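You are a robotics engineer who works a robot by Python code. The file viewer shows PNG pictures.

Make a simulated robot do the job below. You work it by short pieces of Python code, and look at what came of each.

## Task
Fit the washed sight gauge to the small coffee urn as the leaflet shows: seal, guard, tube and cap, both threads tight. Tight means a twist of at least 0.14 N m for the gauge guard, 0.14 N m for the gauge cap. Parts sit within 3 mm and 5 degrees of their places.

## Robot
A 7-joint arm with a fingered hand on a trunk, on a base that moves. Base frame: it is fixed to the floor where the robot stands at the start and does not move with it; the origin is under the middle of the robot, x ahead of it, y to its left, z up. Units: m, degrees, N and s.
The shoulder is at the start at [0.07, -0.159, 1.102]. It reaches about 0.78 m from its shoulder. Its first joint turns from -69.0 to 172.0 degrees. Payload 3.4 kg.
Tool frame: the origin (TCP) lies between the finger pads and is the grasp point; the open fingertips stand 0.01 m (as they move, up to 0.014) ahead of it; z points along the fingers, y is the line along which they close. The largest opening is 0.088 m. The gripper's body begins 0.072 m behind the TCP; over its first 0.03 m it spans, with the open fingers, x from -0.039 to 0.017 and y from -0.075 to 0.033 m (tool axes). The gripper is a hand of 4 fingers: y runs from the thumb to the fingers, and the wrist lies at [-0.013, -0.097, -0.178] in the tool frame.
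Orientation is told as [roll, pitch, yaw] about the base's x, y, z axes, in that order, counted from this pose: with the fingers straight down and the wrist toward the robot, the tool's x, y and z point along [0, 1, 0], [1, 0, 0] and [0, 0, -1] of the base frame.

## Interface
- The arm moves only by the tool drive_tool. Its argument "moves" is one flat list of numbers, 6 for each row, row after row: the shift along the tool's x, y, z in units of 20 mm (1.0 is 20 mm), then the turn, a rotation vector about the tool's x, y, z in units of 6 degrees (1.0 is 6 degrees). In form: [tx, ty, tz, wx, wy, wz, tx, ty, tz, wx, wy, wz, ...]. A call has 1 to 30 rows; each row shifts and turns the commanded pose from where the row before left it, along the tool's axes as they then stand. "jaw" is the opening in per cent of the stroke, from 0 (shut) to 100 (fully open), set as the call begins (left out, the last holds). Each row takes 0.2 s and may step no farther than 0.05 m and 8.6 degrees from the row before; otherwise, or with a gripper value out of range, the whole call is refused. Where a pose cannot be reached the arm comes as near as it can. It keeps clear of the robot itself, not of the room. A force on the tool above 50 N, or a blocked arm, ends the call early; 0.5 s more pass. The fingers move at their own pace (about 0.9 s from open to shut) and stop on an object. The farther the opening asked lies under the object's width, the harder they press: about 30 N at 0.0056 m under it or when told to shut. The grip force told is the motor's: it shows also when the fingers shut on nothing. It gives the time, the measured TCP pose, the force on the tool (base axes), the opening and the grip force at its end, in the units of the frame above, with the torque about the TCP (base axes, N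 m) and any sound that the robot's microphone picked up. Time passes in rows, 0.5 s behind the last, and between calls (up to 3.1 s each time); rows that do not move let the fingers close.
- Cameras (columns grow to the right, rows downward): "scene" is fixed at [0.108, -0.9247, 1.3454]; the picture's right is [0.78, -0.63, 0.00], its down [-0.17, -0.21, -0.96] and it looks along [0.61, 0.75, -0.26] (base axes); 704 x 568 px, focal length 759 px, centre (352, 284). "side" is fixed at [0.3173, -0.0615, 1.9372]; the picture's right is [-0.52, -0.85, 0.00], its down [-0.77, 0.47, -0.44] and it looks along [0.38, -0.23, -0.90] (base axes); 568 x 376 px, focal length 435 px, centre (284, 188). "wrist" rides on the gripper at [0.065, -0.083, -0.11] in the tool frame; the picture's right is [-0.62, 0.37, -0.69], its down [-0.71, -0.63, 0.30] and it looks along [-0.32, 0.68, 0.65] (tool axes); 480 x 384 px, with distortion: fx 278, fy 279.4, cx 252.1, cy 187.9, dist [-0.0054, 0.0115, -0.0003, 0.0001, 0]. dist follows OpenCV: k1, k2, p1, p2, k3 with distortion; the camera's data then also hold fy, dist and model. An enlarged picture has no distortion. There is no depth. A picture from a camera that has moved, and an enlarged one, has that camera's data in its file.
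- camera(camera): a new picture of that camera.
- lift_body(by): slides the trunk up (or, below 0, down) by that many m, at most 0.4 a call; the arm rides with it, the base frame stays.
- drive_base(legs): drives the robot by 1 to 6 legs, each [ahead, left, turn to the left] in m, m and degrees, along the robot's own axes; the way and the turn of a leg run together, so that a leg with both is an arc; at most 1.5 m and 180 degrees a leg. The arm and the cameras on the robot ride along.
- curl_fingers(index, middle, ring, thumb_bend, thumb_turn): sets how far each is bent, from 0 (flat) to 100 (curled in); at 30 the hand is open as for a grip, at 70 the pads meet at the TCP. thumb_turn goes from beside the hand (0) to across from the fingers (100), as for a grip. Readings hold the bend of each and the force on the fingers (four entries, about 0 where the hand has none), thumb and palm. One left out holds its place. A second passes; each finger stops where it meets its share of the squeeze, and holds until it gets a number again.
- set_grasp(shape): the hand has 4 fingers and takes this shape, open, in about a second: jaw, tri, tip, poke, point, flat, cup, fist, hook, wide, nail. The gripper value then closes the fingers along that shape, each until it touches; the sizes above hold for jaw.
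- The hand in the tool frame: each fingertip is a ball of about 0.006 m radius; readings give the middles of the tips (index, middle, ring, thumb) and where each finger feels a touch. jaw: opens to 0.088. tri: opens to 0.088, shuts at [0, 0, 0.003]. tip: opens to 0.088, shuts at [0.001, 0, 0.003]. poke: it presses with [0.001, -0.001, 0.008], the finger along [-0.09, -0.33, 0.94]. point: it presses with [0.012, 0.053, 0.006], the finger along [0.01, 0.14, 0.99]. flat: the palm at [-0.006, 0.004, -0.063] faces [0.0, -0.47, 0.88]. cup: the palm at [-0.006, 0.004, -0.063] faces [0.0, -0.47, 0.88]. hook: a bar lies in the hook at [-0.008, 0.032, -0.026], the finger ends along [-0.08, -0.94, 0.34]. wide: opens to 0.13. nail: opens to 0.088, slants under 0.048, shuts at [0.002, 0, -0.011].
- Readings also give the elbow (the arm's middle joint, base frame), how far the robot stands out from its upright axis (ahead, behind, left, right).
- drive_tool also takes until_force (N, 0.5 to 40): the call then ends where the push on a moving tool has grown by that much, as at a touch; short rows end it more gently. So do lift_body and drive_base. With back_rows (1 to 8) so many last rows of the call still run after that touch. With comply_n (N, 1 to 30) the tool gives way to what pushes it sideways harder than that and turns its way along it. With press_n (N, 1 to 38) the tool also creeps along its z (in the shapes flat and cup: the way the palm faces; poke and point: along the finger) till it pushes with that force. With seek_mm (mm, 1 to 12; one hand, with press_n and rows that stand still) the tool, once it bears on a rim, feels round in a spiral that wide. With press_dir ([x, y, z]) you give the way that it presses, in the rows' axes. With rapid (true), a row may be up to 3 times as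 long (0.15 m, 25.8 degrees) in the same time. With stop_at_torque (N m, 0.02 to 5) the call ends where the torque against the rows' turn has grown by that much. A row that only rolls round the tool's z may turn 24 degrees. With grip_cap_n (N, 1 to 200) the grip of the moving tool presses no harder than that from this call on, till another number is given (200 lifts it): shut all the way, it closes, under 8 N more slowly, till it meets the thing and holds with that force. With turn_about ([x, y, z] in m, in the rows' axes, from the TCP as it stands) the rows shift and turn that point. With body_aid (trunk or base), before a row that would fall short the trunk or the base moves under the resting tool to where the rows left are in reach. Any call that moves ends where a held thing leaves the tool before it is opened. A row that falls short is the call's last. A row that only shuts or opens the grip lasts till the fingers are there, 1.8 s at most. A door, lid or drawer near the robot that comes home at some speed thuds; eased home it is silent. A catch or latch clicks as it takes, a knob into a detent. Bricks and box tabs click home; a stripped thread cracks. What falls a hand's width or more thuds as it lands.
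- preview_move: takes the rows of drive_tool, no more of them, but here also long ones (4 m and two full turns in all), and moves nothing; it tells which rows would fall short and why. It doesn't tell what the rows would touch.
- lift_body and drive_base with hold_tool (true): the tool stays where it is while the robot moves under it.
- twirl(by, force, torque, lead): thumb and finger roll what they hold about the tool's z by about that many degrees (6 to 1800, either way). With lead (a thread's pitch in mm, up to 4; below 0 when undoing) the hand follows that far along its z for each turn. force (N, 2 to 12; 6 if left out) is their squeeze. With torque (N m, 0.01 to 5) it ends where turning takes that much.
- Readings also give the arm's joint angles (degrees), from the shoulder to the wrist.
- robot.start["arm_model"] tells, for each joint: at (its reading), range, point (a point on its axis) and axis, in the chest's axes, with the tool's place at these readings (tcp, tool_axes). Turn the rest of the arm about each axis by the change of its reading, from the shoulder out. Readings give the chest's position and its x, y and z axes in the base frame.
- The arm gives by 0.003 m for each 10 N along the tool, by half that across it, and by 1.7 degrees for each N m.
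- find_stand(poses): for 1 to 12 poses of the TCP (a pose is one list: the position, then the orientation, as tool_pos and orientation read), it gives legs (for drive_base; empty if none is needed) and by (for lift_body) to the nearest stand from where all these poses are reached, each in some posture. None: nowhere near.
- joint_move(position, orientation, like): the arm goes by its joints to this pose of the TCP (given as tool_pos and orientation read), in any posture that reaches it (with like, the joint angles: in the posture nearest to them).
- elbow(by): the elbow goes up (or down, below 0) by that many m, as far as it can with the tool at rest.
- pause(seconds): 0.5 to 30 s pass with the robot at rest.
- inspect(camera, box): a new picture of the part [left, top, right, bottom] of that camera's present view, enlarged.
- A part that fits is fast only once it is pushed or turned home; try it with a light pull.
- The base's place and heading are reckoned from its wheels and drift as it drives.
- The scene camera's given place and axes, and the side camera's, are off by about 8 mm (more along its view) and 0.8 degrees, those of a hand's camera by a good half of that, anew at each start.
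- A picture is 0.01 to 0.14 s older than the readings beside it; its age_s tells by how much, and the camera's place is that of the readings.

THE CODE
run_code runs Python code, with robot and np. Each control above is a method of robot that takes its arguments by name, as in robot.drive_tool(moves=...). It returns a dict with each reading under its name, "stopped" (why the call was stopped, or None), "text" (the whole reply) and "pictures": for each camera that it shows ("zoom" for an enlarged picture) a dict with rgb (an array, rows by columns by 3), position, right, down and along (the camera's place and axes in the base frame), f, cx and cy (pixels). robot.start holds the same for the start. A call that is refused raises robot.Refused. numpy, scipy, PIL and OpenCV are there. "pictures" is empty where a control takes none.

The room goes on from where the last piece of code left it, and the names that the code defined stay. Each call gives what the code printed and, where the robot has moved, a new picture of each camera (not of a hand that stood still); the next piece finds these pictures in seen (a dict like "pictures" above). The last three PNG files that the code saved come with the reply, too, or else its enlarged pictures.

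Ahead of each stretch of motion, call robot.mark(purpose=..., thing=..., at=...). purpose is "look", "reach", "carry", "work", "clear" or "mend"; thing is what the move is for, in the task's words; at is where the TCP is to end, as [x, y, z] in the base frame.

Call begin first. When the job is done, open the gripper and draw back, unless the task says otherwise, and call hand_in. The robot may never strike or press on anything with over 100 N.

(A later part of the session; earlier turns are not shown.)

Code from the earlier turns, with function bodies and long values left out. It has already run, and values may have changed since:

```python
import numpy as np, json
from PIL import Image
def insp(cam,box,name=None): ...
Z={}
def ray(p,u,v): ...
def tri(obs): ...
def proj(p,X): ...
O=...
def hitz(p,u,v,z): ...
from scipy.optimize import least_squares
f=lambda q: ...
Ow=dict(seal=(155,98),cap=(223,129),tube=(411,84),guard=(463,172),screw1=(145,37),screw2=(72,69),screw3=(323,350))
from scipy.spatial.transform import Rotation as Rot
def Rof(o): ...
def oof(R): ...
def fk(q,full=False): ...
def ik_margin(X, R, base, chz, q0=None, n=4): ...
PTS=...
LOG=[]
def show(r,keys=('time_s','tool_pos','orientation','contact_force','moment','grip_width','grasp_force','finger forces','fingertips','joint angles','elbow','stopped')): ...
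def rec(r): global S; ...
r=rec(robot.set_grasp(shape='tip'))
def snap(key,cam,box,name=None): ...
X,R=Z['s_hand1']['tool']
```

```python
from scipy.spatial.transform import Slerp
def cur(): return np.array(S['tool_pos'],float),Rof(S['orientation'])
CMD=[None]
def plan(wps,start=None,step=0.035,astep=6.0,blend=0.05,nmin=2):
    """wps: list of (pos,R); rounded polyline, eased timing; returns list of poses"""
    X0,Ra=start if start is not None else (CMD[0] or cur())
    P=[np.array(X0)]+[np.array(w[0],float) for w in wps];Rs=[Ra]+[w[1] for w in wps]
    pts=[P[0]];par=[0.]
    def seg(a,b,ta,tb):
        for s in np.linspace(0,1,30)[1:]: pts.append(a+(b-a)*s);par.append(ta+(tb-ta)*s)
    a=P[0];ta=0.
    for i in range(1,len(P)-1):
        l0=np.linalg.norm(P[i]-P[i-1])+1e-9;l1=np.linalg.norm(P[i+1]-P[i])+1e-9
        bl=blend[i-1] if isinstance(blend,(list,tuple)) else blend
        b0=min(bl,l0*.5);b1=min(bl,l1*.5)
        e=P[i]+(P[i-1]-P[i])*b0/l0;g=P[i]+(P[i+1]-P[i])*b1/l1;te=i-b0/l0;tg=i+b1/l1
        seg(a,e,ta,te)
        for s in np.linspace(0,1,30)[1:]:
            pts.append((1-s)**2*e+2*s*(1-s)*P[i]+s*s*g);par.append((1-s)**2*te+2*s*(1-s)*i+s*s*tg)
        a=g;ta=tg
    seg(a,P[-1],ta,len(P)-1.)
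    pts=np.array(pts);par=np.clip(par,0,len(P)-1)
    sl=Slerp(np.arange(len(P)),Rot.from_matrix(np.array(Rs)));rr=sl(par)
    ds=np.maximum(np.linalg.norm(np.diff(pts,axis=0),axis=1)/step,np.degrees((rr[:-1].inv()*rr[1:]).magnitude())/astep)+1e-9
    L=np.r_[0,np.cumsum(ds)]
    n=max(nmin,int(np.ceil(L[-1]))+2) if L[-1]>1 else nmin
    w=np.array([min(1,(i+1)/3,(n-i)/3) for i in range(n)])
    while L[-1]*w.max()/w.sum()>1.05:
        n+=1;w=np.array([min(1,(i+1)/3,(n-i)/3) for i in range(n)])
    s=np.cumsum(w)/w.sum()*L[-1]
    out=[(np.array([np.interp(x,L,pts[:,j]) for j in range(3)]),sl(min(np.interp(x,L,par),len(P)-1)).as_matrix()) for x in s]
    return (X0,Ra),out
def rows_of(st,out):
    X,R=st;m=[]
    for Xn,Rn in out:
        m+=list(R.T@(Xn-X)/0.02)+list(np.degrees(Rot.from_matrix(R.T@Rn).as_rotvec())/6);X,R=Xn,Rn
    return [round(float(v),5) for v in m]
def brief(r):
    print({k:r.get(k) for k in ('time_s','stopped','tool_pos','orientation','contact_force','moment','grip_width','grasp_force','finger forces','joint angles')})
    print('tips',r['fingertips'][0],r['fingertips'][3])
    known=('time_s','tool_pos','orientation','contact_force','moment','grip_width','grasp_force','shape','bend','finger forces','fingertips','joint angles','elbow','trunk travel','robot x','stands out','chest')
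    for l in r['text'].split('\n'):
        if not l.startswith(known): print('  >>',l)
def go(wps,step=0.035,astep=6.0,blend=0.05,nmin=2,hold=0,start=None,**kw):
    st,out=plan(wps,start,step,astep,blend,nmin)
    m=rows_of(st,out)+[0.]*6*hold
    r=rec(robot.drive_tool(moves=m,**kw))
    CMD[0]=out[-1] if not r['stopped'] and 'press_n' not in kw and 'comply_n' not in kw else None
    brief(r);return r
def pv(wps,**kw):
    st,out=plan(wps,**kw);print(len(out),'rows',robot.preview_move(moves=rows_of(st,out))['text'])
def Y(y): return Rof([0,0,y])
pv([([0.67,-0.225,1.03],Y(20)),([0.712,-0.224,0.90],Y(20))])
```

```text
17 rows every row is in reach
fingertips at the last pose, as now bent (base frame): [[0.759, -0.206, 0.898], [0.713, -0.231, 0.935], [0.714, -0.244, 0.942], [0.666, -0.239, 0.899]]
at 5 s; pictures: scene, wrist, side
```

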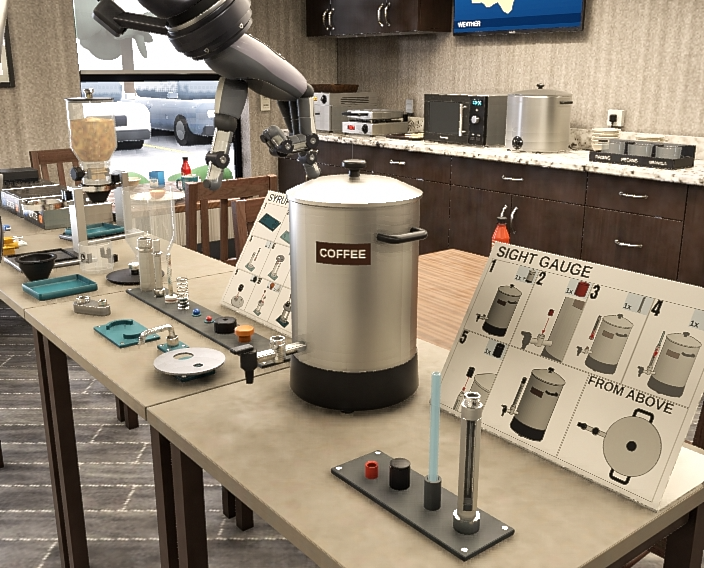

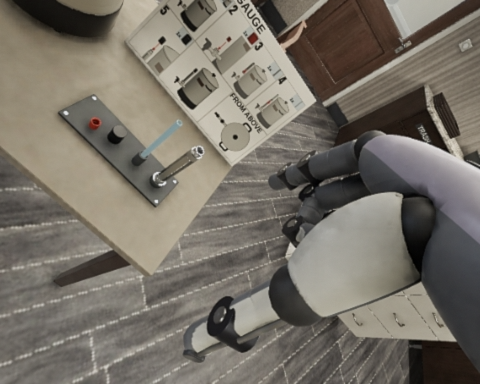

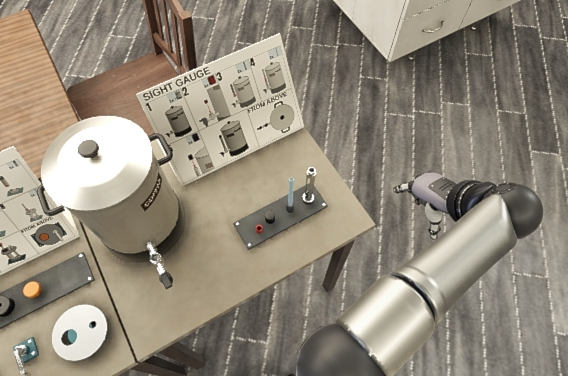

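```python
snap('w_idx1','wrist',[250,145,330,209]);snap('w_th1','wrist',[165,300,245,364])
snap('s_th1','scene',[180,140,260,205]);snap('s_idx1','scene',[270,130,350,195])
robot.mark(purpose='reach',thing='seal',at=[0.712,-0.224,0.834])
go([([0.67,-0.225,1.03],Y(20)),([0.712,-0.224,0.885],Y(20))],jaw=45,blend=0.08)
snap('w2','wrist',[130,130,330,290],'a')
snap('s2','scene',[320,385,430,495],'b')
snap('d2','side',[225,180,320,255],'c')
X,R=Z['s2']['tool']
for i in (0,3):
    t=X+R@Z['s2']['tips'][i];print(t,proj(Z['w2'],t),proj(Z['s2'],t),proj(Z['d2'],t))
for k in Ow: print(k,proj(Z['w2'],tri(O[k])[0]))
```

```text
{'time_s': 9.4, 'stopped': None, 'tool_pos': [0.7121, -0.222, 0.8849], 'orientation': [0.0, 0.1, 20.0], 'contact_force': [-0.1, -0.3, 0.6], 'moment': [0.02, 0.01, -0.01], 'grip_width': 0.0395, 'grasp_force': 0.2, 'finger forces': [0.0, 0.1, 0.0, 0.1, 0.0, 0.1], 'joint angles': [116.5, -1.7, -29.0, 96.3, 110.1, -43.4, -125.5]}
tips [-0.0003, 0.0259, 0.0028] [0.0003, -0.0269, 0.0017]
  >> joints allow a turn about the tool's z of: [190.0, -110.0]
[ 0.7365 -0.2134  0.8821] [295.4613 186.56  ] [379.2773 217.9571] [173.6531 179.612 ]
[ 0.6867 -0.2309  0.8832] [200.1872 364.5073] [276.8411 292.9606] [250.4506 238.8491]
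seal [148.0743 295.7163]
cap [283.5042 394.6052]
tube [1242.5024  759.0678]
guard [1311.4614 1086.013 ]
screw1 [164.4669 117.2905]
screw2 [-31.709  202.3999]
screw3 [373.163  961.6354]
at 9 s; pictures: scene, wrist, side, a.png, b.png, c.png
```

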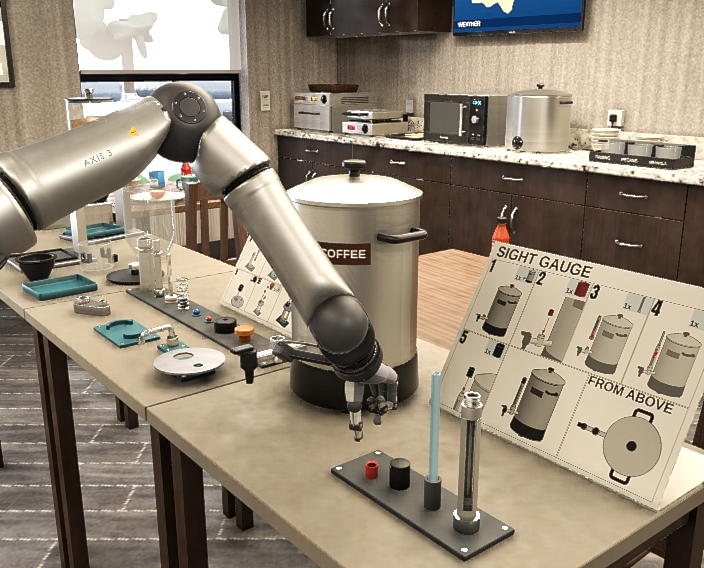

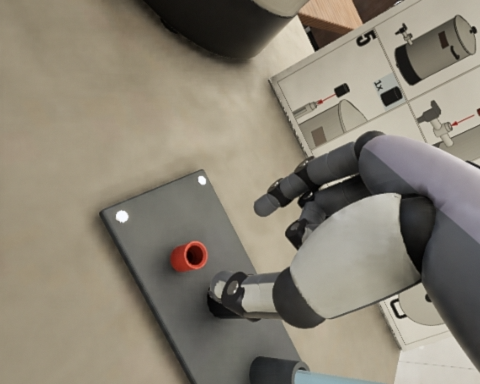

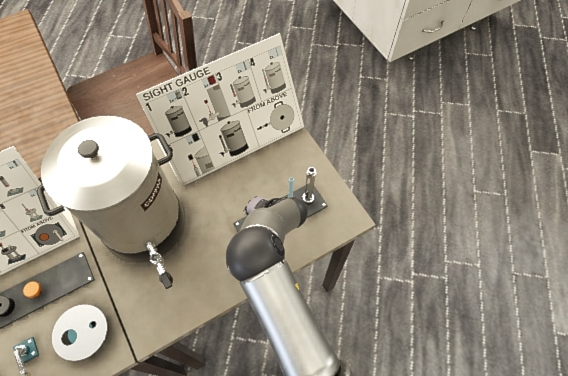

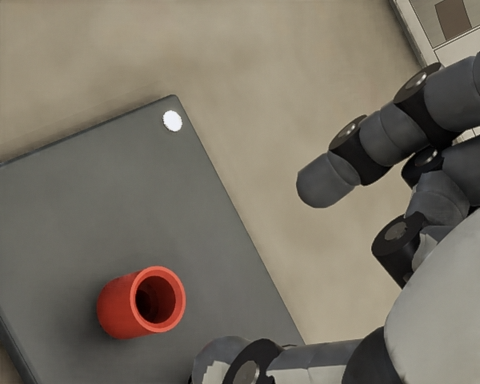

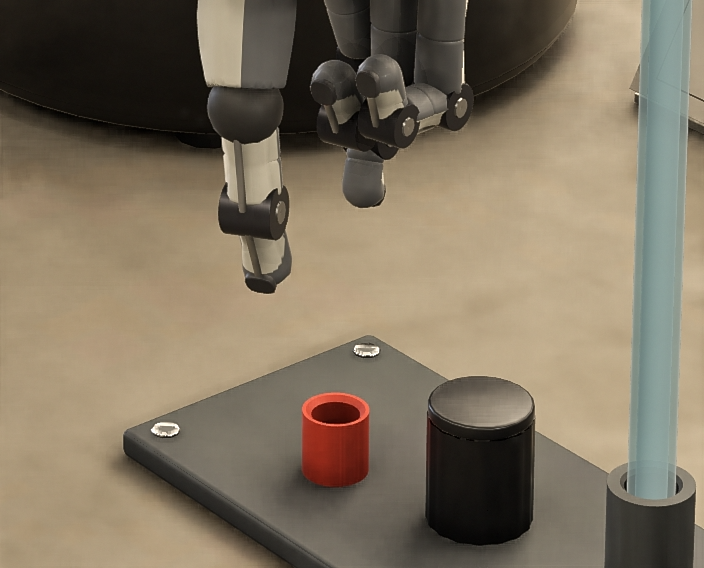

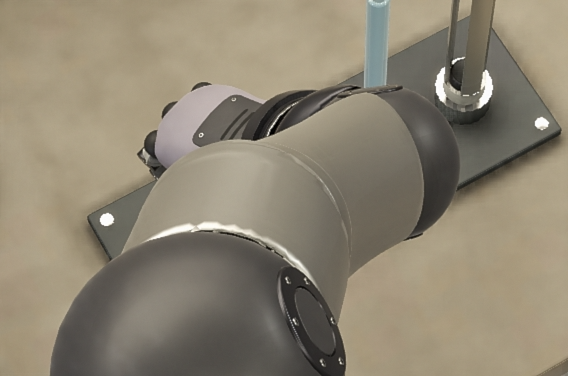

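```python
import cv2
from PIL import ImageDraw
def grid(p,crop=None,sc=2,marks=(),circles=(),stepg=20,gamma=1.0,lines=()):
    im=p['rgb'];h,w=im.shape[:2];x0,y0,x1,y1=crop or (0,0,w,h)
    a=(255*(im[y0:y1,x0:x1]/255.)**gamma).astype(np.uint8)
    I=Image.fromarray(a).resize((int((x1-x0)*sc),int((y1-y0)*sc)),Image.BICUBIC);d=ImageDraw.Draw(I)
    T=lambda u,v:((u-x0+.5)*sc,(v-y0+.5)*sc)
    for x in range(-(-x0//stepg)*stepg,x1,stepg):
        d.text((T(x,0)[0]+2,0),str(x),fill=(255,255,0))
        for y in range(-(-y0//stepg)*stepg,y1,stepg):
            u,v=T(x,y);d.line([u-2,v,u+2,v],fill=(0,255,255));d.line([u,v-2,u,v+2],fill=(0,255,255))
    for y in range(-(-y0//stepg)*stepg,y1,stepg): d.text((0,T(0,y)[1]-5),str(y),fill=(255,255,0))
    for m in marks:
        u,v=T(*m[:2]);d.line([u-6,v,u+6,v],fill=(0,255,0));d.line([u,v-6,u,v+6],fill=(0,255,0))
    for (u,v,rr) in circles:
        u,v=T(u,v);d.ellipse([u-rr*sc,v-rr*sc,u+rr*sc,v+rr*sc],outline=(0,255,0))
    for L in lines: d.line([T(*q) for q in L],fill=(0,255,0))
    return I
def mont(Is,name,cols=2):
    w=max(i.width for i in Is);h=max(i.height for i in Is);rows=-(-len(Is)//cols)
    M=Image.new('RGB',(w*cols,h*rows))
    for k,i in enumerate(Is): M.paste(i,((k%cols)*w,(k//cols)*h))
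    M.save(name+'.png')
snap('w_idx2','wrist',[235,175,305,231]);snap('w_seal2','wrist',[155,228,225,284]);snap('w_scr2','wrist',[95,150,225,254]);snap('w_th2','wrist',[195,255,275,319])
snap('s_tip2','scene',[335,385,410,450])
def tipc(p,i,r=0.006):
    X,R=p['tool'];t=X+R@p['tips'][i];u=proj(p,t);return (u[0],u[1],p['f']*r/((t-p['position'])@p['along']))
mont([grid(Z[k],sc=1.3,stepg=40,gamma=.7,circles=[tipc(Z[k],0),tipc(Z[k],3)]) for k in ['w_idx1','w_th1','w_idx2','w_th2']],'a')
mont([grid(Z[k],sc=1,stepg=40,gamma=.7,circles=[tipc(Z[k],0),tipc(Z[k],3)]) for k in ['s_idx1','s_th1','s_tip2','s_hand']  if 'tool' in Z[k]],'b')
mont([grid(Z[k],sc=1.5,stepg=40,gamma=.8) for k in ['w_seal2','w_scr2','w_tray1','w_tray']],'c')
for k in ['w_idx1','w_th1','w_idx2','w_th2','s_idx1','s_th1','s_tip2']: print(k,np.round(tipc(Z[k],0),1),np.round(tipc(Z[k],3),1))
```

```text
w_idx1 [118.  245.5  54.2] [-326.5 1128.3   85.9]
w_th1 [ 627.7 -679.8   54.2] [183.6 202.1  85.8]
w_idx2 [124.5 224.8  67.8] [-148.   733.8   86.8]
w_th2 [ 349.  -280.7   59.2] [110.9 164.   75.8]
s_idx1 [410.8 384.1  61.2] [-479.4  458.4   67.5]
s_th1 [1197.3  296.7   61.2] [307.1 371.   67.5]
s_tip2 [420.1 368.8  38.4] [246.8 495.7  40. ]
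at 9 s; pictures: a.png, b.png, c.png
```

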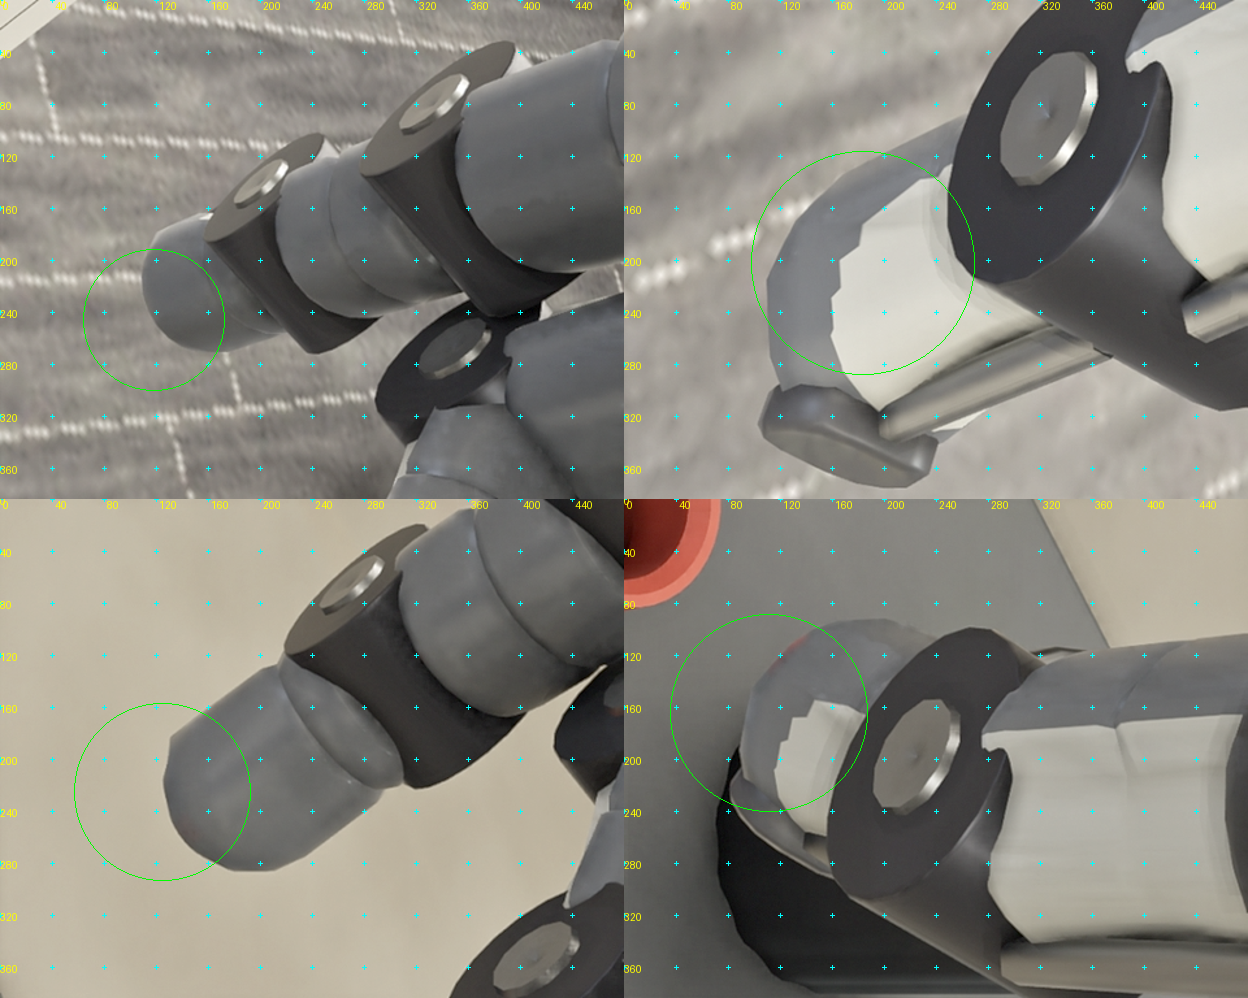

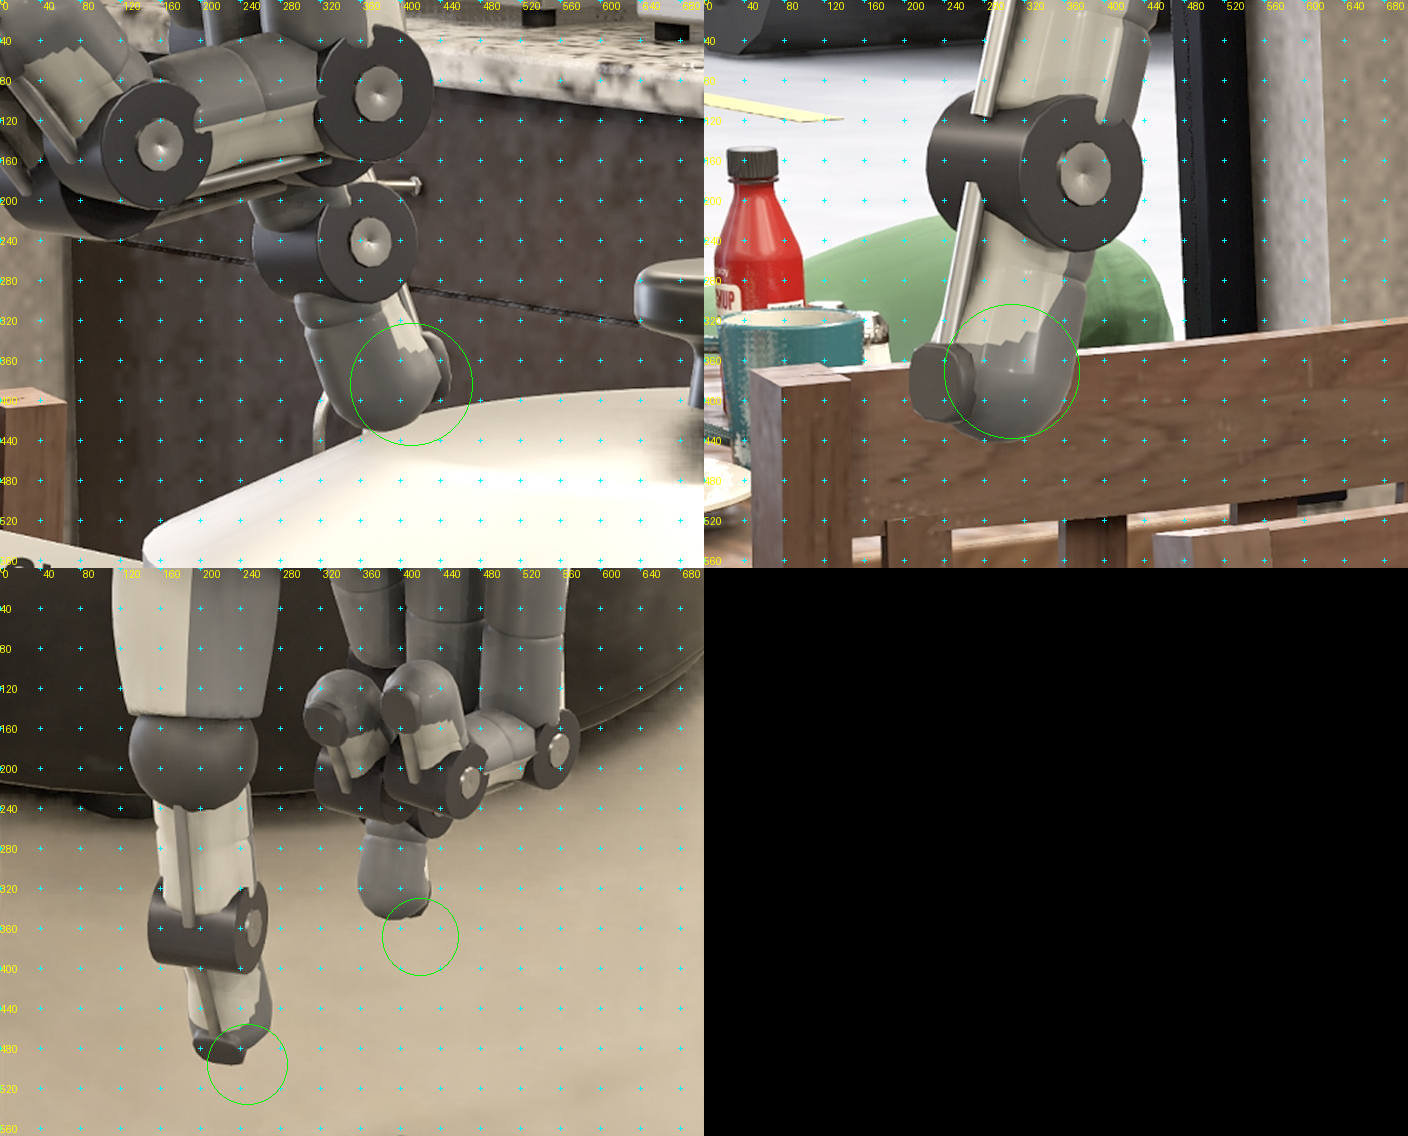

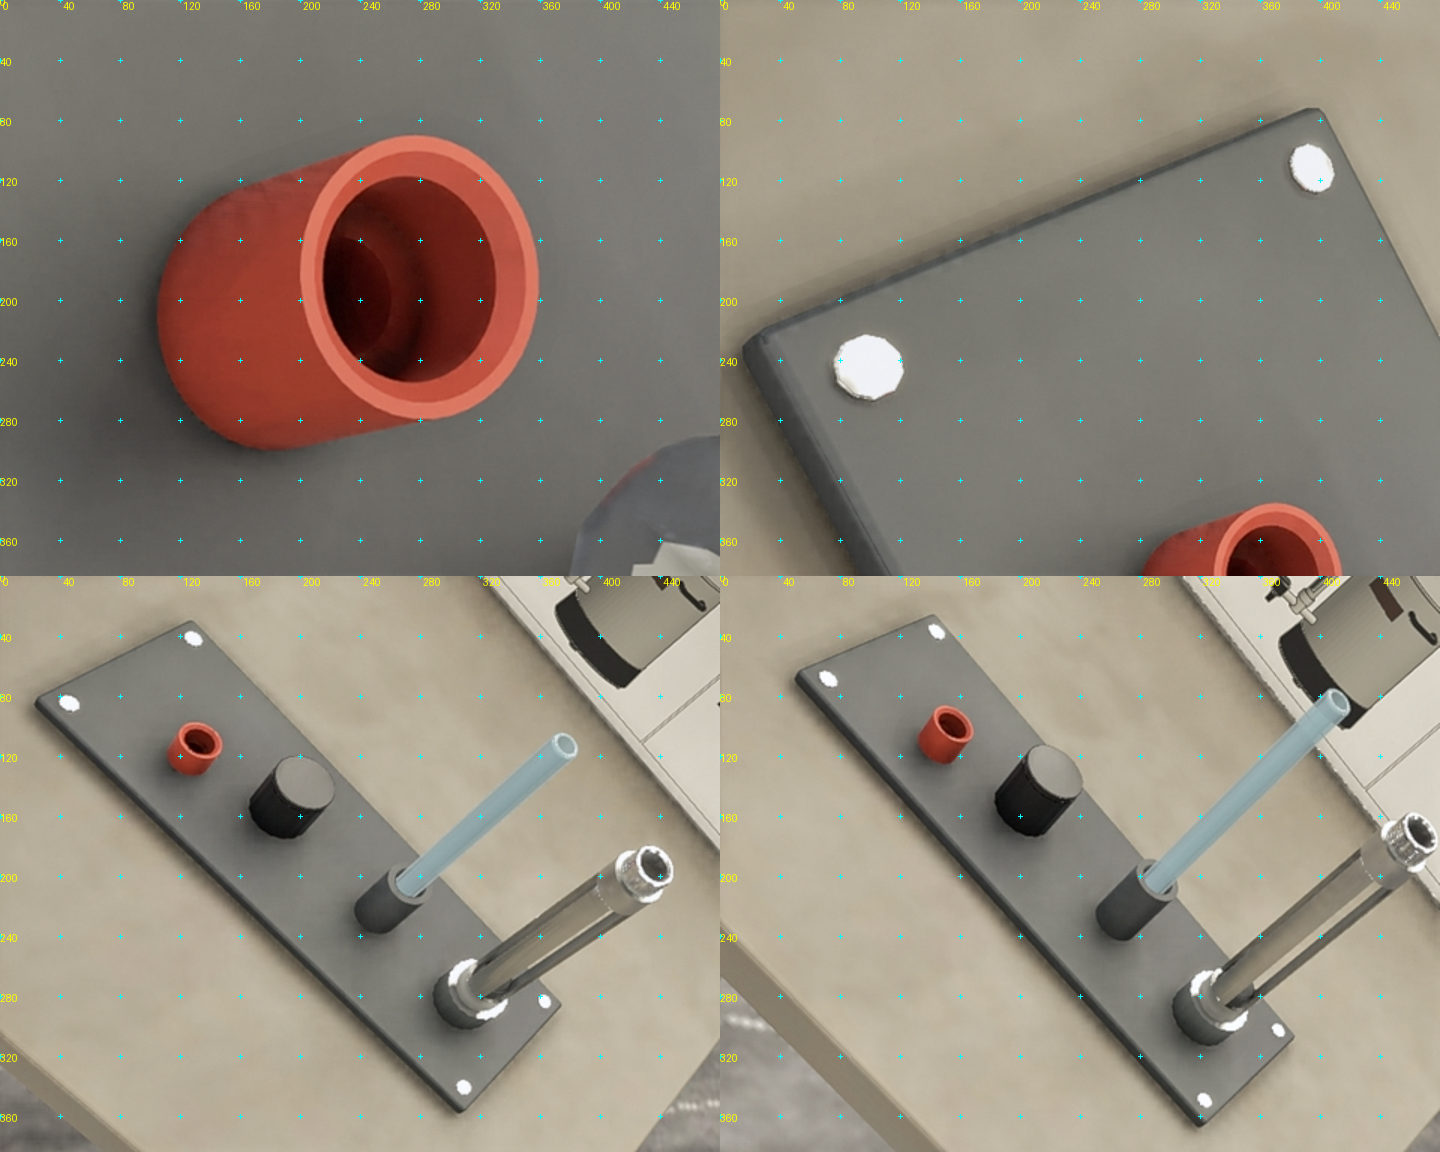

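```python
r=robot.camera(camera='wrist');print(r['text'])
for k,p in Z.items():
    p.setdefault('cam',{'s':'scene','d':'side','w':'wrist'}[k[0]])
def blob(k,u,v,rad=25,th=200):
    im=Z[k]['rgb'].astype(float).min(2);yy,xx=np.mgrid[:im.shape[0],:im.shape[1]]
    m=(im>th)&((xx-u)**2+(yy-v)**2<rad**2)
    pts=np.c_[xx[m],yy[m]].astype(np.int32);h=cv2.convexHull(pts);M=cv2.moments(h)
    return M['m10']/M['m00'],M['m01']/M['m00']
OBS=[] # (point,key,u,v,sigma_px)
def ob(n,k,u,v,s=1.0): OBS.append((n,k,u,v,s))
for n,L in O.items():
    for p,u,v in L:
        k=[kk for kk,pp in Z.items() if pp is p][0]
        if n=='holder': continue
        if n.startswith('screw'): u,v=blob(k,u,v,13,190)
        ob(n,k,u,v)
for n,(u,v) in Ow.items():
    if n.startswith('screw'): u,v=blob('w_tray',u,v,10)
    ob(n,'w_tray',u,v)
for n,(u,v) in dict(seal=(132.5,109),cap=(203.5,137),tube=(376,112.5),guard=(435.5,193),screw1=(128,41),screw2=(46,84),screw3=(309,340),screw4=(363,283)).items():
    if n.startswith('screw'): u,v=blob('w_tray1',u,v,10)
    ob(n,'w_tray1',u,v)
ob('screw4','w_tray',*blob('w_tray',372,302,10));ob('screw4','s_tall',*blob('s_tall',508,476,13));ob('screw4','d2',*blob('d2',542,123,1+12)) if False else None
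ob('seal','w_seal2',279.5,184,2);ob('screw1','w_scr2',*blob('w_scr2',394,111,25),1.5);ob('screw2','w_scr2',*blob('w_scr2',99,244,30),1.5)
ob('screw1','s_small',244,112,1.5)
TOBS=[('w_idx1',0,163,217,25),('w_idx2',0,192,220,8),('w_th2',3,170,168,15),('w_th1',3,197,222,25),('s_idx1',0,384,376,15),('s_th1',3,298,377,12),('s_tip2',0,393,315,5),('s_tip2',3,233,447,8),('d_hand1',0,90,136,6)]
PRE={'w_tray'}
CAL={}
def cpose(p,cal,pre=False):
    d=cal[p['cam']];C=np.c_[p['right'],p['down'],p['along']]
    U,_,Vt=np.linalg.svd(C);C=U@Vt
    pos=p['position']+C@d[:3];C=C@Rot.from_rotvec(d[3:]).as_matrix()
    if pre or p['cam']!='wrist':
        b=cal['base'];Rb=Rot.from_rotvec([0,0,b[2]]).as_matrix();c0=np.array([0.18,0.04,0]);pos=Rb@(pos-c0)+c0+[b[0],b[1],0];C=Rb@C
    q=dict(p);q.update(position=pos,right=C[:,0],down=C[:,1],along=C[:,2],cx=p['cx']-.5*0,cy=p['cy']-.5*0);return q
PT={}
def ba(verbose=True):
    names=sorted({o[0] for o in OBS});keys=sorted({o[1] for o in OBS}|{t[0] for t in TOBS})
    wk=sorted({tuple(np.round(Z[k]['position'],4)) for k in keys if Z[k]['cam']=='wrist'})
    x0=np.r_[np.zeros(21),np.concatenate([tri([(Z[o[1]],o[2],o[3]) for o in OBS if o[0]==n])[0] for n in names]),np.zeros(6*len(wk))]
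    def un(x): return dict(scene=x[:6],side=x[6:12],wrist=x[12:18],base=x[18:21]),{n:x[21+3*i:24+3*i] for i,n in enumerate(names)},x[21+3*len(names):].reshape(-1,6)
    sg=np.r_[[.006,.006,.012]+[np.radians(.6)]*3,[.006,.006,.012]+[np.radians(.6)]*3,[.0035,.0035,.006]+[np.radians(.4)]*3,[.004,.004,np.radians(.3)]]
    def f(x):
        cal,P,W=un(x);cp={}
        for k in keys:
            c=cal
            if Z[k]['cam']=='wrist': c=dict(cal,wrist=cal['wrist']+W[wk.index(tuple(np.round(Z[k]['position'],4)))])
            cp[k]=cpose(Z[k],c,k in PRE)
        res=[(proj(cp[k],P[n])-[u,v])/s for n,k,u,v,s in OBS]
        for k,i,u,v,s in TOBS:
            X,R=Z[k]['tool'];res.append((proj(cp[k],X+R@Z[k]['tips'][i])-[u,v])/s)
        return np.r_[np.concatenate(res),x[:21]/sg,(W/np.array([.0003]*3+[np.radians(.06)]*3)).ravel()]
    s=least_squares(f,x0,x_scale=0.001,loss='soft_l1',f_scale=2)
    cal,P,W=un(s.x);CAL.update(cal);PT.update(P)
    cov=np.linalg.inv(s.jac.T@s.jac);sd=np.sqrt(np.diag(cov))
    if verbose:
        for k,v in cal.items(): print(k,(v[:3]*1000).round(1),np.degrees(v[3:]).round(2))
        for i,n in enumerate(names): print(n,P[n],(sd[21+3*i:24+3*i]*1000).round(1))
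        rr=s.fun[:2*(len(OBS)+len(TOBS))].reshape(-1,2)
        print('big res',[(o[:2],e.round(1).tolist()) for o,e in zip(OBS+TOBS,rr) if np.abs(e).max()>1.3])
ba()
def C(k): return cpose(Z[k],CAL,k in PRE)
```

```text
taken
scene [  1.6  -0.9 -12.5] [-0.28  0.23  0.24]
side [-3.   0.8 -6.8] [ 0.27  0.07 -0.08]
wrist [-4.5  1.1  5.7] [-0.08 -0.07  0.29]
base [-2.8 -1.   1.3] []
cap [ 0.7302 -0.2669  0.8433] [0.9 0.6 0.9]
guard [ 0.7261 -0.3912  0.9855] [1.2 0.7 1. ]
screw1 [ 0.766  -0.1811  0.8109] [1.  0.7 1. ]
screw2 [ 0.6942 -0.1798  0.8111] [0.9 0.7 1.1]
screw3 [ 0.6899 -0.4214  0.8102] [1.4 0.8 1.4]
screw4 [ 0.7613 -0.423   0.8106] [1.7 0.8 1.5]
seal [ 0.7167 -0.2246  0.8281] [0.8 0.6 0.9]
socket [0.7435 0.0423 0.9328] [1.7 1.3 1.6]
tube [ 0.7276 -0.3315  0.9932] [1.  0.7 0.9]
big res [(('guard', 'w_tray'), [2.4, -1.0]), (('w_th1', 3), [1.7, 0.3])]
at 9 s; pictures: none, as the robot has not moved
```

```python
CMD[0]=None
_go=go
def go(*a,**k):
    CMD[0]=None;r=_go(*a,**k);CMD[0]=None;return r
tgt=np.array([0.7171,-0.2245,0.8265])
robot.mark(purpose='reach',thing='seal',at=list(tgt))
go([(tgt+[0,0,0.025],Y(20)),(tgt,Y(20))],step=0.015,blend=0.015,jaw=36)
snap('w3','wrist',[195,205,295,285]);snap('s3','scene',[335,425,415,490])
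def circ(k,c,r,n=(0,0,1),N=60):
    n=np.array(n,float);n/=np.linalg.norm(n);a=np.cross(n,[1,0,0]);a/=np.linalg.norm(a);b=np.cross(n,a);p=C(k)
    return [proj(p,np.array(c)+r*(a*np.cos(t)+b*np.sin(t))) for t in np.linspace(0,2*np.pi,N)]
grid(Z['w3'],sc=2,stepg=40,gamma=.8,circles=[tipc(C('w3'),0),tipc(C('w3'),3)],lines=[circ('w3',PT['seal'],.0088)]).save('a.png')
grid(Z['s3'],sc=1.5,stepg=40,gamma=.8,circles=[tipc(C('s3'),0),tipc(C('s3'),3)],lines=[circ('s3',PT['seal'],.0088)]).save('b.png')
```

```text
{'time_s': 11.0, 'stopped': None, 'tool_pos': [0.7177, -0.2242, 0.8268], 'orientation': [0.0, 0.1, 20.0], 'contact_force': [1.0, -0.3, -0.2], 'moment': [0.0, 0.01, 0.01], 'grip_width': 0.0318, 'grasp_force': 0.1, 'finger forces': [0.0, 0.1, 0.0, 0.0, 0.0, 0.0], 'joint angles': [106.0, 0.7, -27.1, 88.2, 116.0, -42.6, -129.6]}
tips [-0.0003, 0.022, 0.003] [0.0002, -0.0225, 0.0019]
  >> joints allow a turn about the tool's z of: [160.0, -80.0]
at 11 s; pictures: scene, wrist, side, a.png, b.png
```

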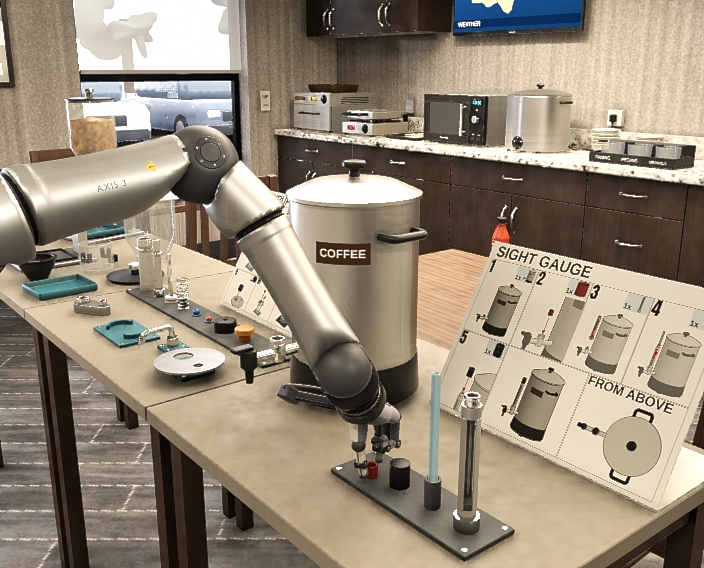

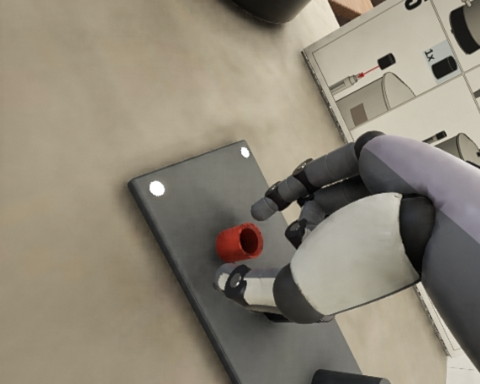

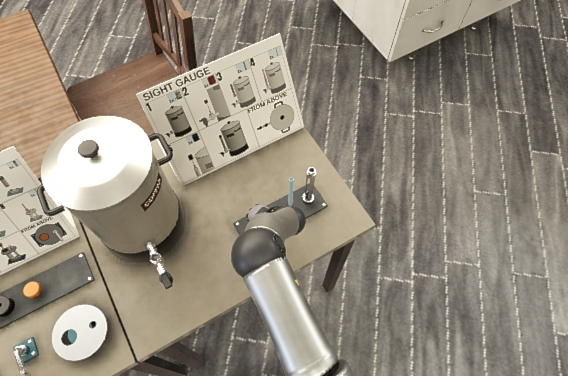

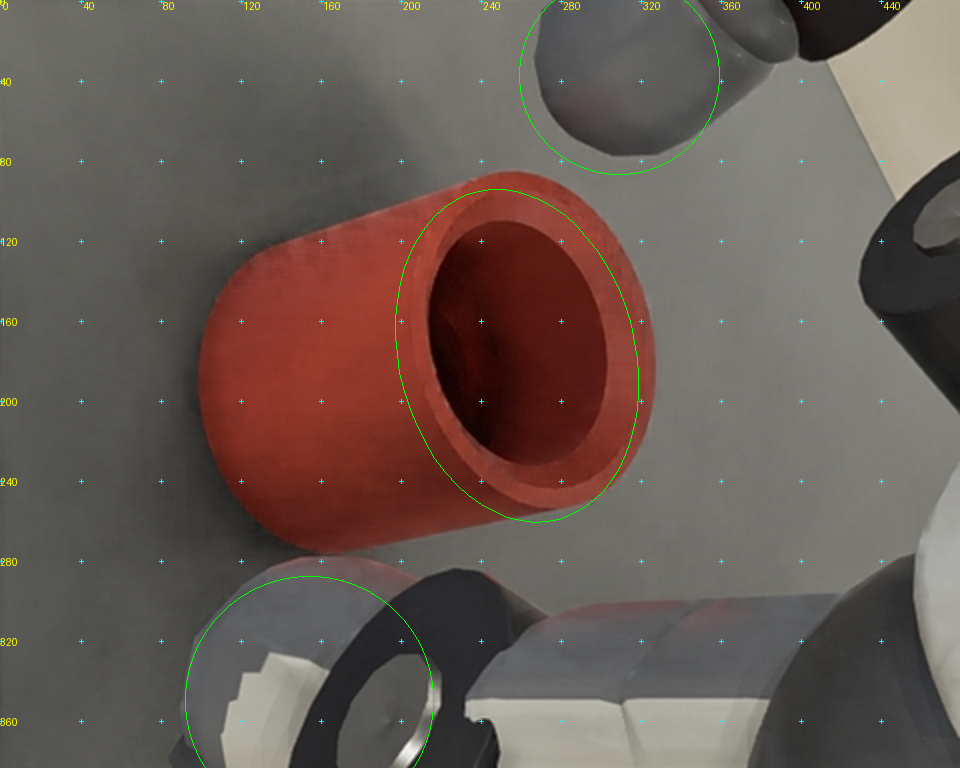

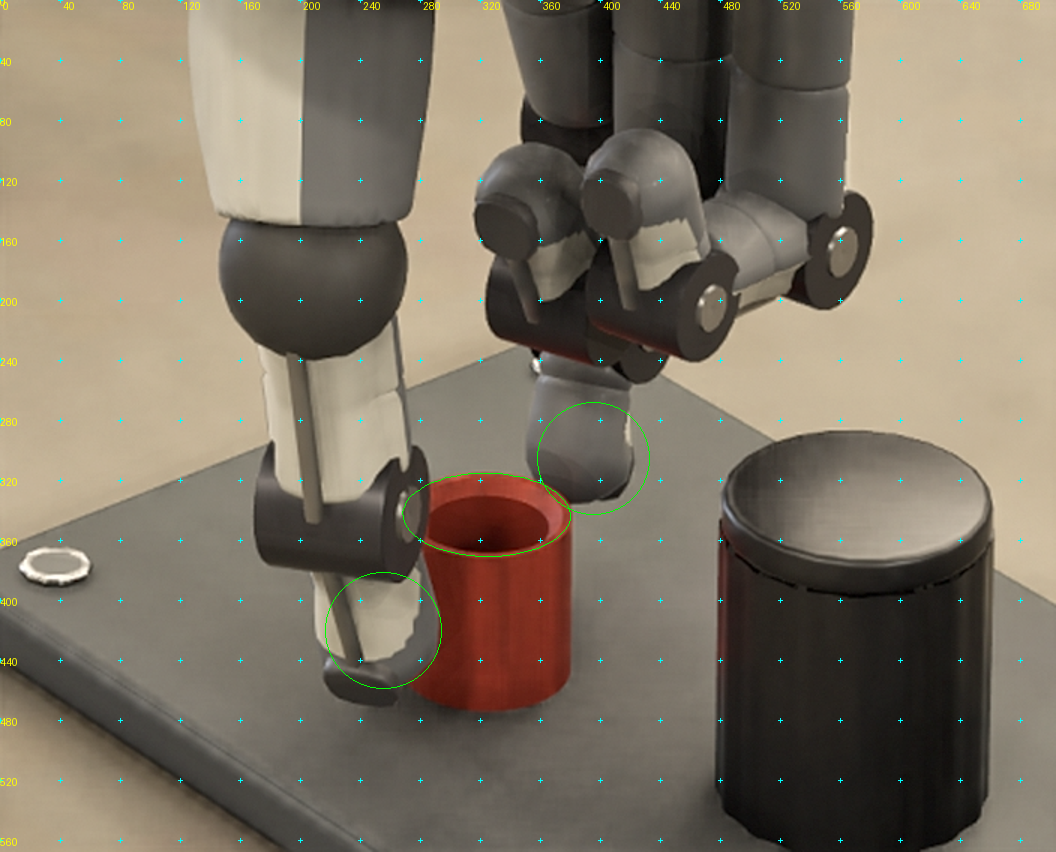

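```python
ob('seal','w3',266,169,1.5)
ob('screw2','s3',*blob('s3',36,377,26,190),1.5)
snap('w_scr3','wrist',[135,125,265,229])
p=C('w_scr3')
for n,rad in (('screw1',24),('screw2',32)):
    u,v=proj(p,PT[n]);b=blob('w_scr3',u,v,rad+12);print(n,u,v,b);ob(n,'w_scr3',*b,1.5)
TOBS+=[('w3',0,313,31,4),('w3',3,155,343,8),('s3',0,386,299,3),('s3',3,248,415,5)]
ba()
X,R=cur();print('seal in tool',R.T@(PT['seal']-X)*1000)
```

```text
screw1 400.573929235204 103.92617841354115 (403.07663170163164, 101.2322261072261)
screw2 73.06119328207348 237.78926883578913 (81.1052796736487, 233.06362281321094)
scene [  1.7  -2.1 -12.5] [-0.37  0.25  0.09]
side [-3.   2.1 -7.3] [ 0.38  0.03 -0.13]
wrist [-5.1  1.9  6.3] [0.05 0.05 0.2 ]
base [-3.2 -1.2  1.2] []
cap [ 0.7313 -0.2672  0.8425] [0.6 0.5 0.6]
guard [ 0.7269 -0.3916  0.9854] [1.  0.6 0.9]
screw1 [ 0.7674 -0.1813  0.8097] [0.6 0.4 0.6]
screw2 [ 0.6953 -0.1802  0.8099] [0.5 0.4 0.6]
screw3 [ 0.6912 -0.422   0.8097] [1.2 0.6 1.2]
screw4 [ 0.7628 -0.4235  0.8101] [1.4 0.7 1.3]
seal [ 0.7178 -0.225   0.8271] [0.5 0.3 0.5]
socket [0.7445 0.0426 0.9312] [1.5 1.1 1.4]
tube [ 0.7284 -0.3318  0.9929] [0.8 0.6 0.7]
big res [(('guard', 'w_tray'), [2.5, -1.1]), (('w_th1', 3), [1.7, 0.2]), (('s_tip2', 3), [-1.8, -0.8])]
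seal in tool [-0.7669 -0.1779 -0.2884]
at 11 s; pictures: 054_zoom.png
```

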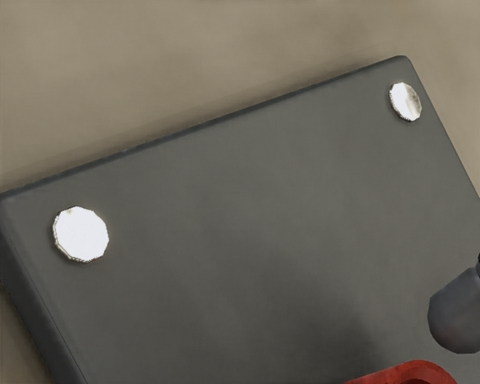

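```python
def rows(m,**kw):
    r=rec(robot.drive_tool(moves=[float(v) for v in np.ravel(m)],**kw));brief(r);return r
def mm(x=0,y=0,z=0,rx=0,ry=0,rz=0): return [x/20,y/20,z/20,rx/6,ry/6,rz/6]
robot.mark(purpose='reach',thing='seal',at=[0.718,-0.225,0.8255])
rows([mm(-0.7,0,1.3)]+[mm()]*3,jaw=0,grip_cap_n=8)
snap('w4','wrist',[195,205,295,285],'a');snap('s4','scene',[335,425,415,490],'b')
```

```text
{'time_s': 12.3, 'stopped': None, 'tool_pos': [0.7173, -0.2253, 0.8255], 'orientation': [0.0, 0.1, 20.0], 'contact_force': [-0.3, -0.4, 0.0], 'moment': [0.0, -0.04, 0.04], 'grip_width': 0.0154, 'grasp_force': 8.0, 'finger forces': [7.1, 0.0, 0.1, 0.0, 7.0, 0.0], 'joint angles': [105.9, 0.8, -27.1, 88.1, 116.0, -42.6, -129.7]}
tips [0.0012, 0.0116, 0.0025] [0.0, -0.0148, 0.0017]
  >> mean force: [0.2, 0.25, 0.17]
  >> touch: [[-0.0001, 0.008, 0.003], -, -, [0.0013, -0.0094, 0.0021]]
  >> joints allow a turn about the tool's z of: [160.0, -80.0]
at 12 s; pictures: scene, wrist, side, a.png, b.png
```

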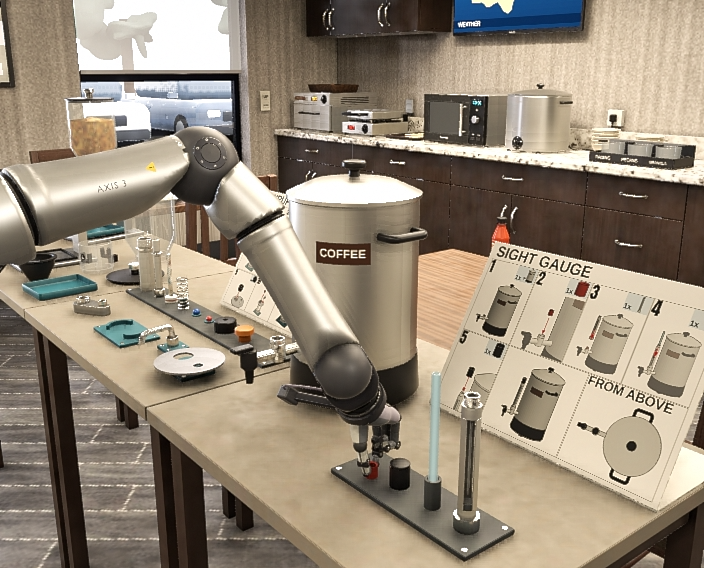

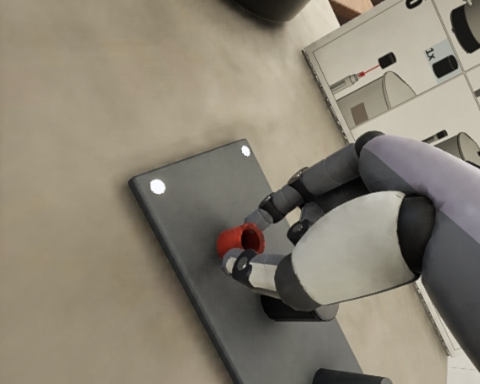

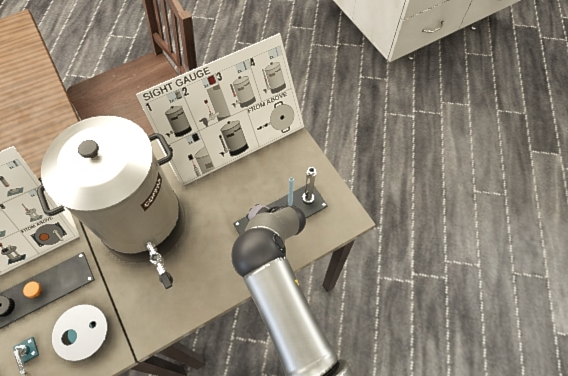

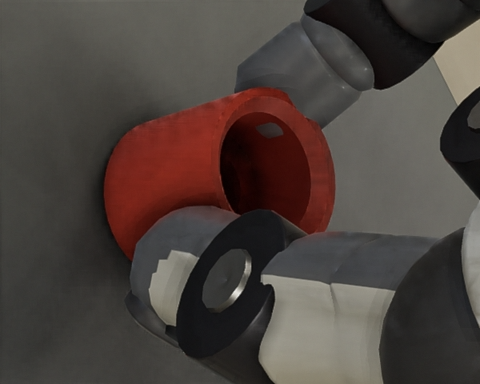

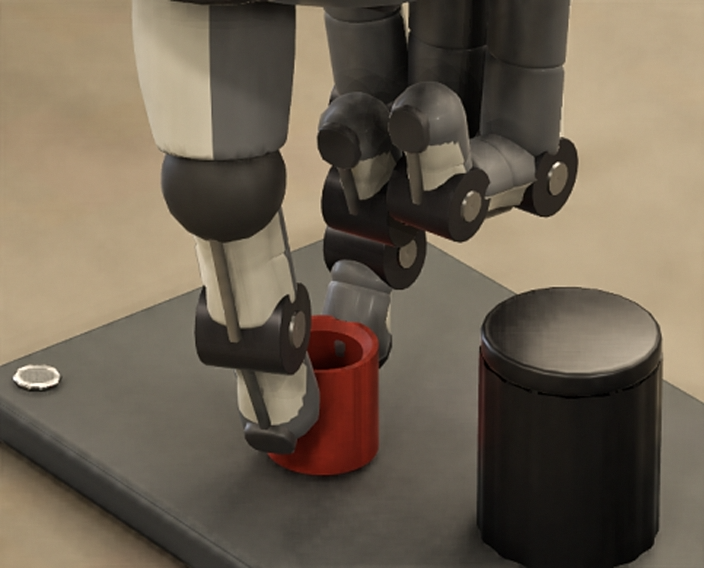

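```python
X,R=cur()
w=[(X+[0,0,0.06],Y(18)),([0.705,-0.04,0.995],Y(-6)),([0.738,0.042,0.968],Y(-10))]
pv(w,blend=0.06)
robot.mark(purpose='carry',thing='seal',at=[0.7445,0.0426,0.94])
go(w,blend=0.06,step=0.03)
snap('w5','wrist',[165,205,285,301],'a');snap('s5','scene',[240,290,330,370],'b');snap('d5','side',[115,200,210,275],'c')
```

```text
13 rows would fall short: row 9, 10, 11, 12, 13 (row 9: the arm would meet the robot's body; short by 0.02 m and 3.0 degrees; another posture of the arm reaches the last pose; with body_aid the robot looks for a place from which the rows are in reach)
fingertips at the last pose, as now bent (base frame): [[0.748, 0.041, 0.965], [0.733, 0.035, 1.01], [0.728, 0.022, 1.017], [0.724, 0.044, 0.966]]
{'time_s': 15.8, 'stopped': None, 'tool_pos': [0.7071, -0.0578, 0.9814], 'orientation': [0.2, -0.2, -3.9], 'contact_force': [-0.1, -0.6, 0.9], 'moment': [-0.01, -0.01, -0.01], 'grip_width': 0.0131, 'grasp_force': 8.5, 'finger forces': [7.2, 0.1, 0.0, 0.1, 7.2, 0.0], 'joint angles': [143.8, -17.4, -0.3, 112.4, 152.3, -6.5, -132.8]}
tips [0.0013, 0.0122, 0.0042] [-0.0007, -0.0128, 0.0021]
  >> touch: [[0.0012, 0.009, 0.0035], -, -, [0.0013, -0.0097, 0.0019]]
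  >> out of reach, approached as far as the arm can: row 10 (row 10: the arm would meet the robot's body; short by 0.02 m and 2.0 degrees)
  >> joints allow a turn about the tool's z of: [0.0, -40.0]
at 16 s; pictures: scene, wrist, side, a.png, b.png, c.png
```

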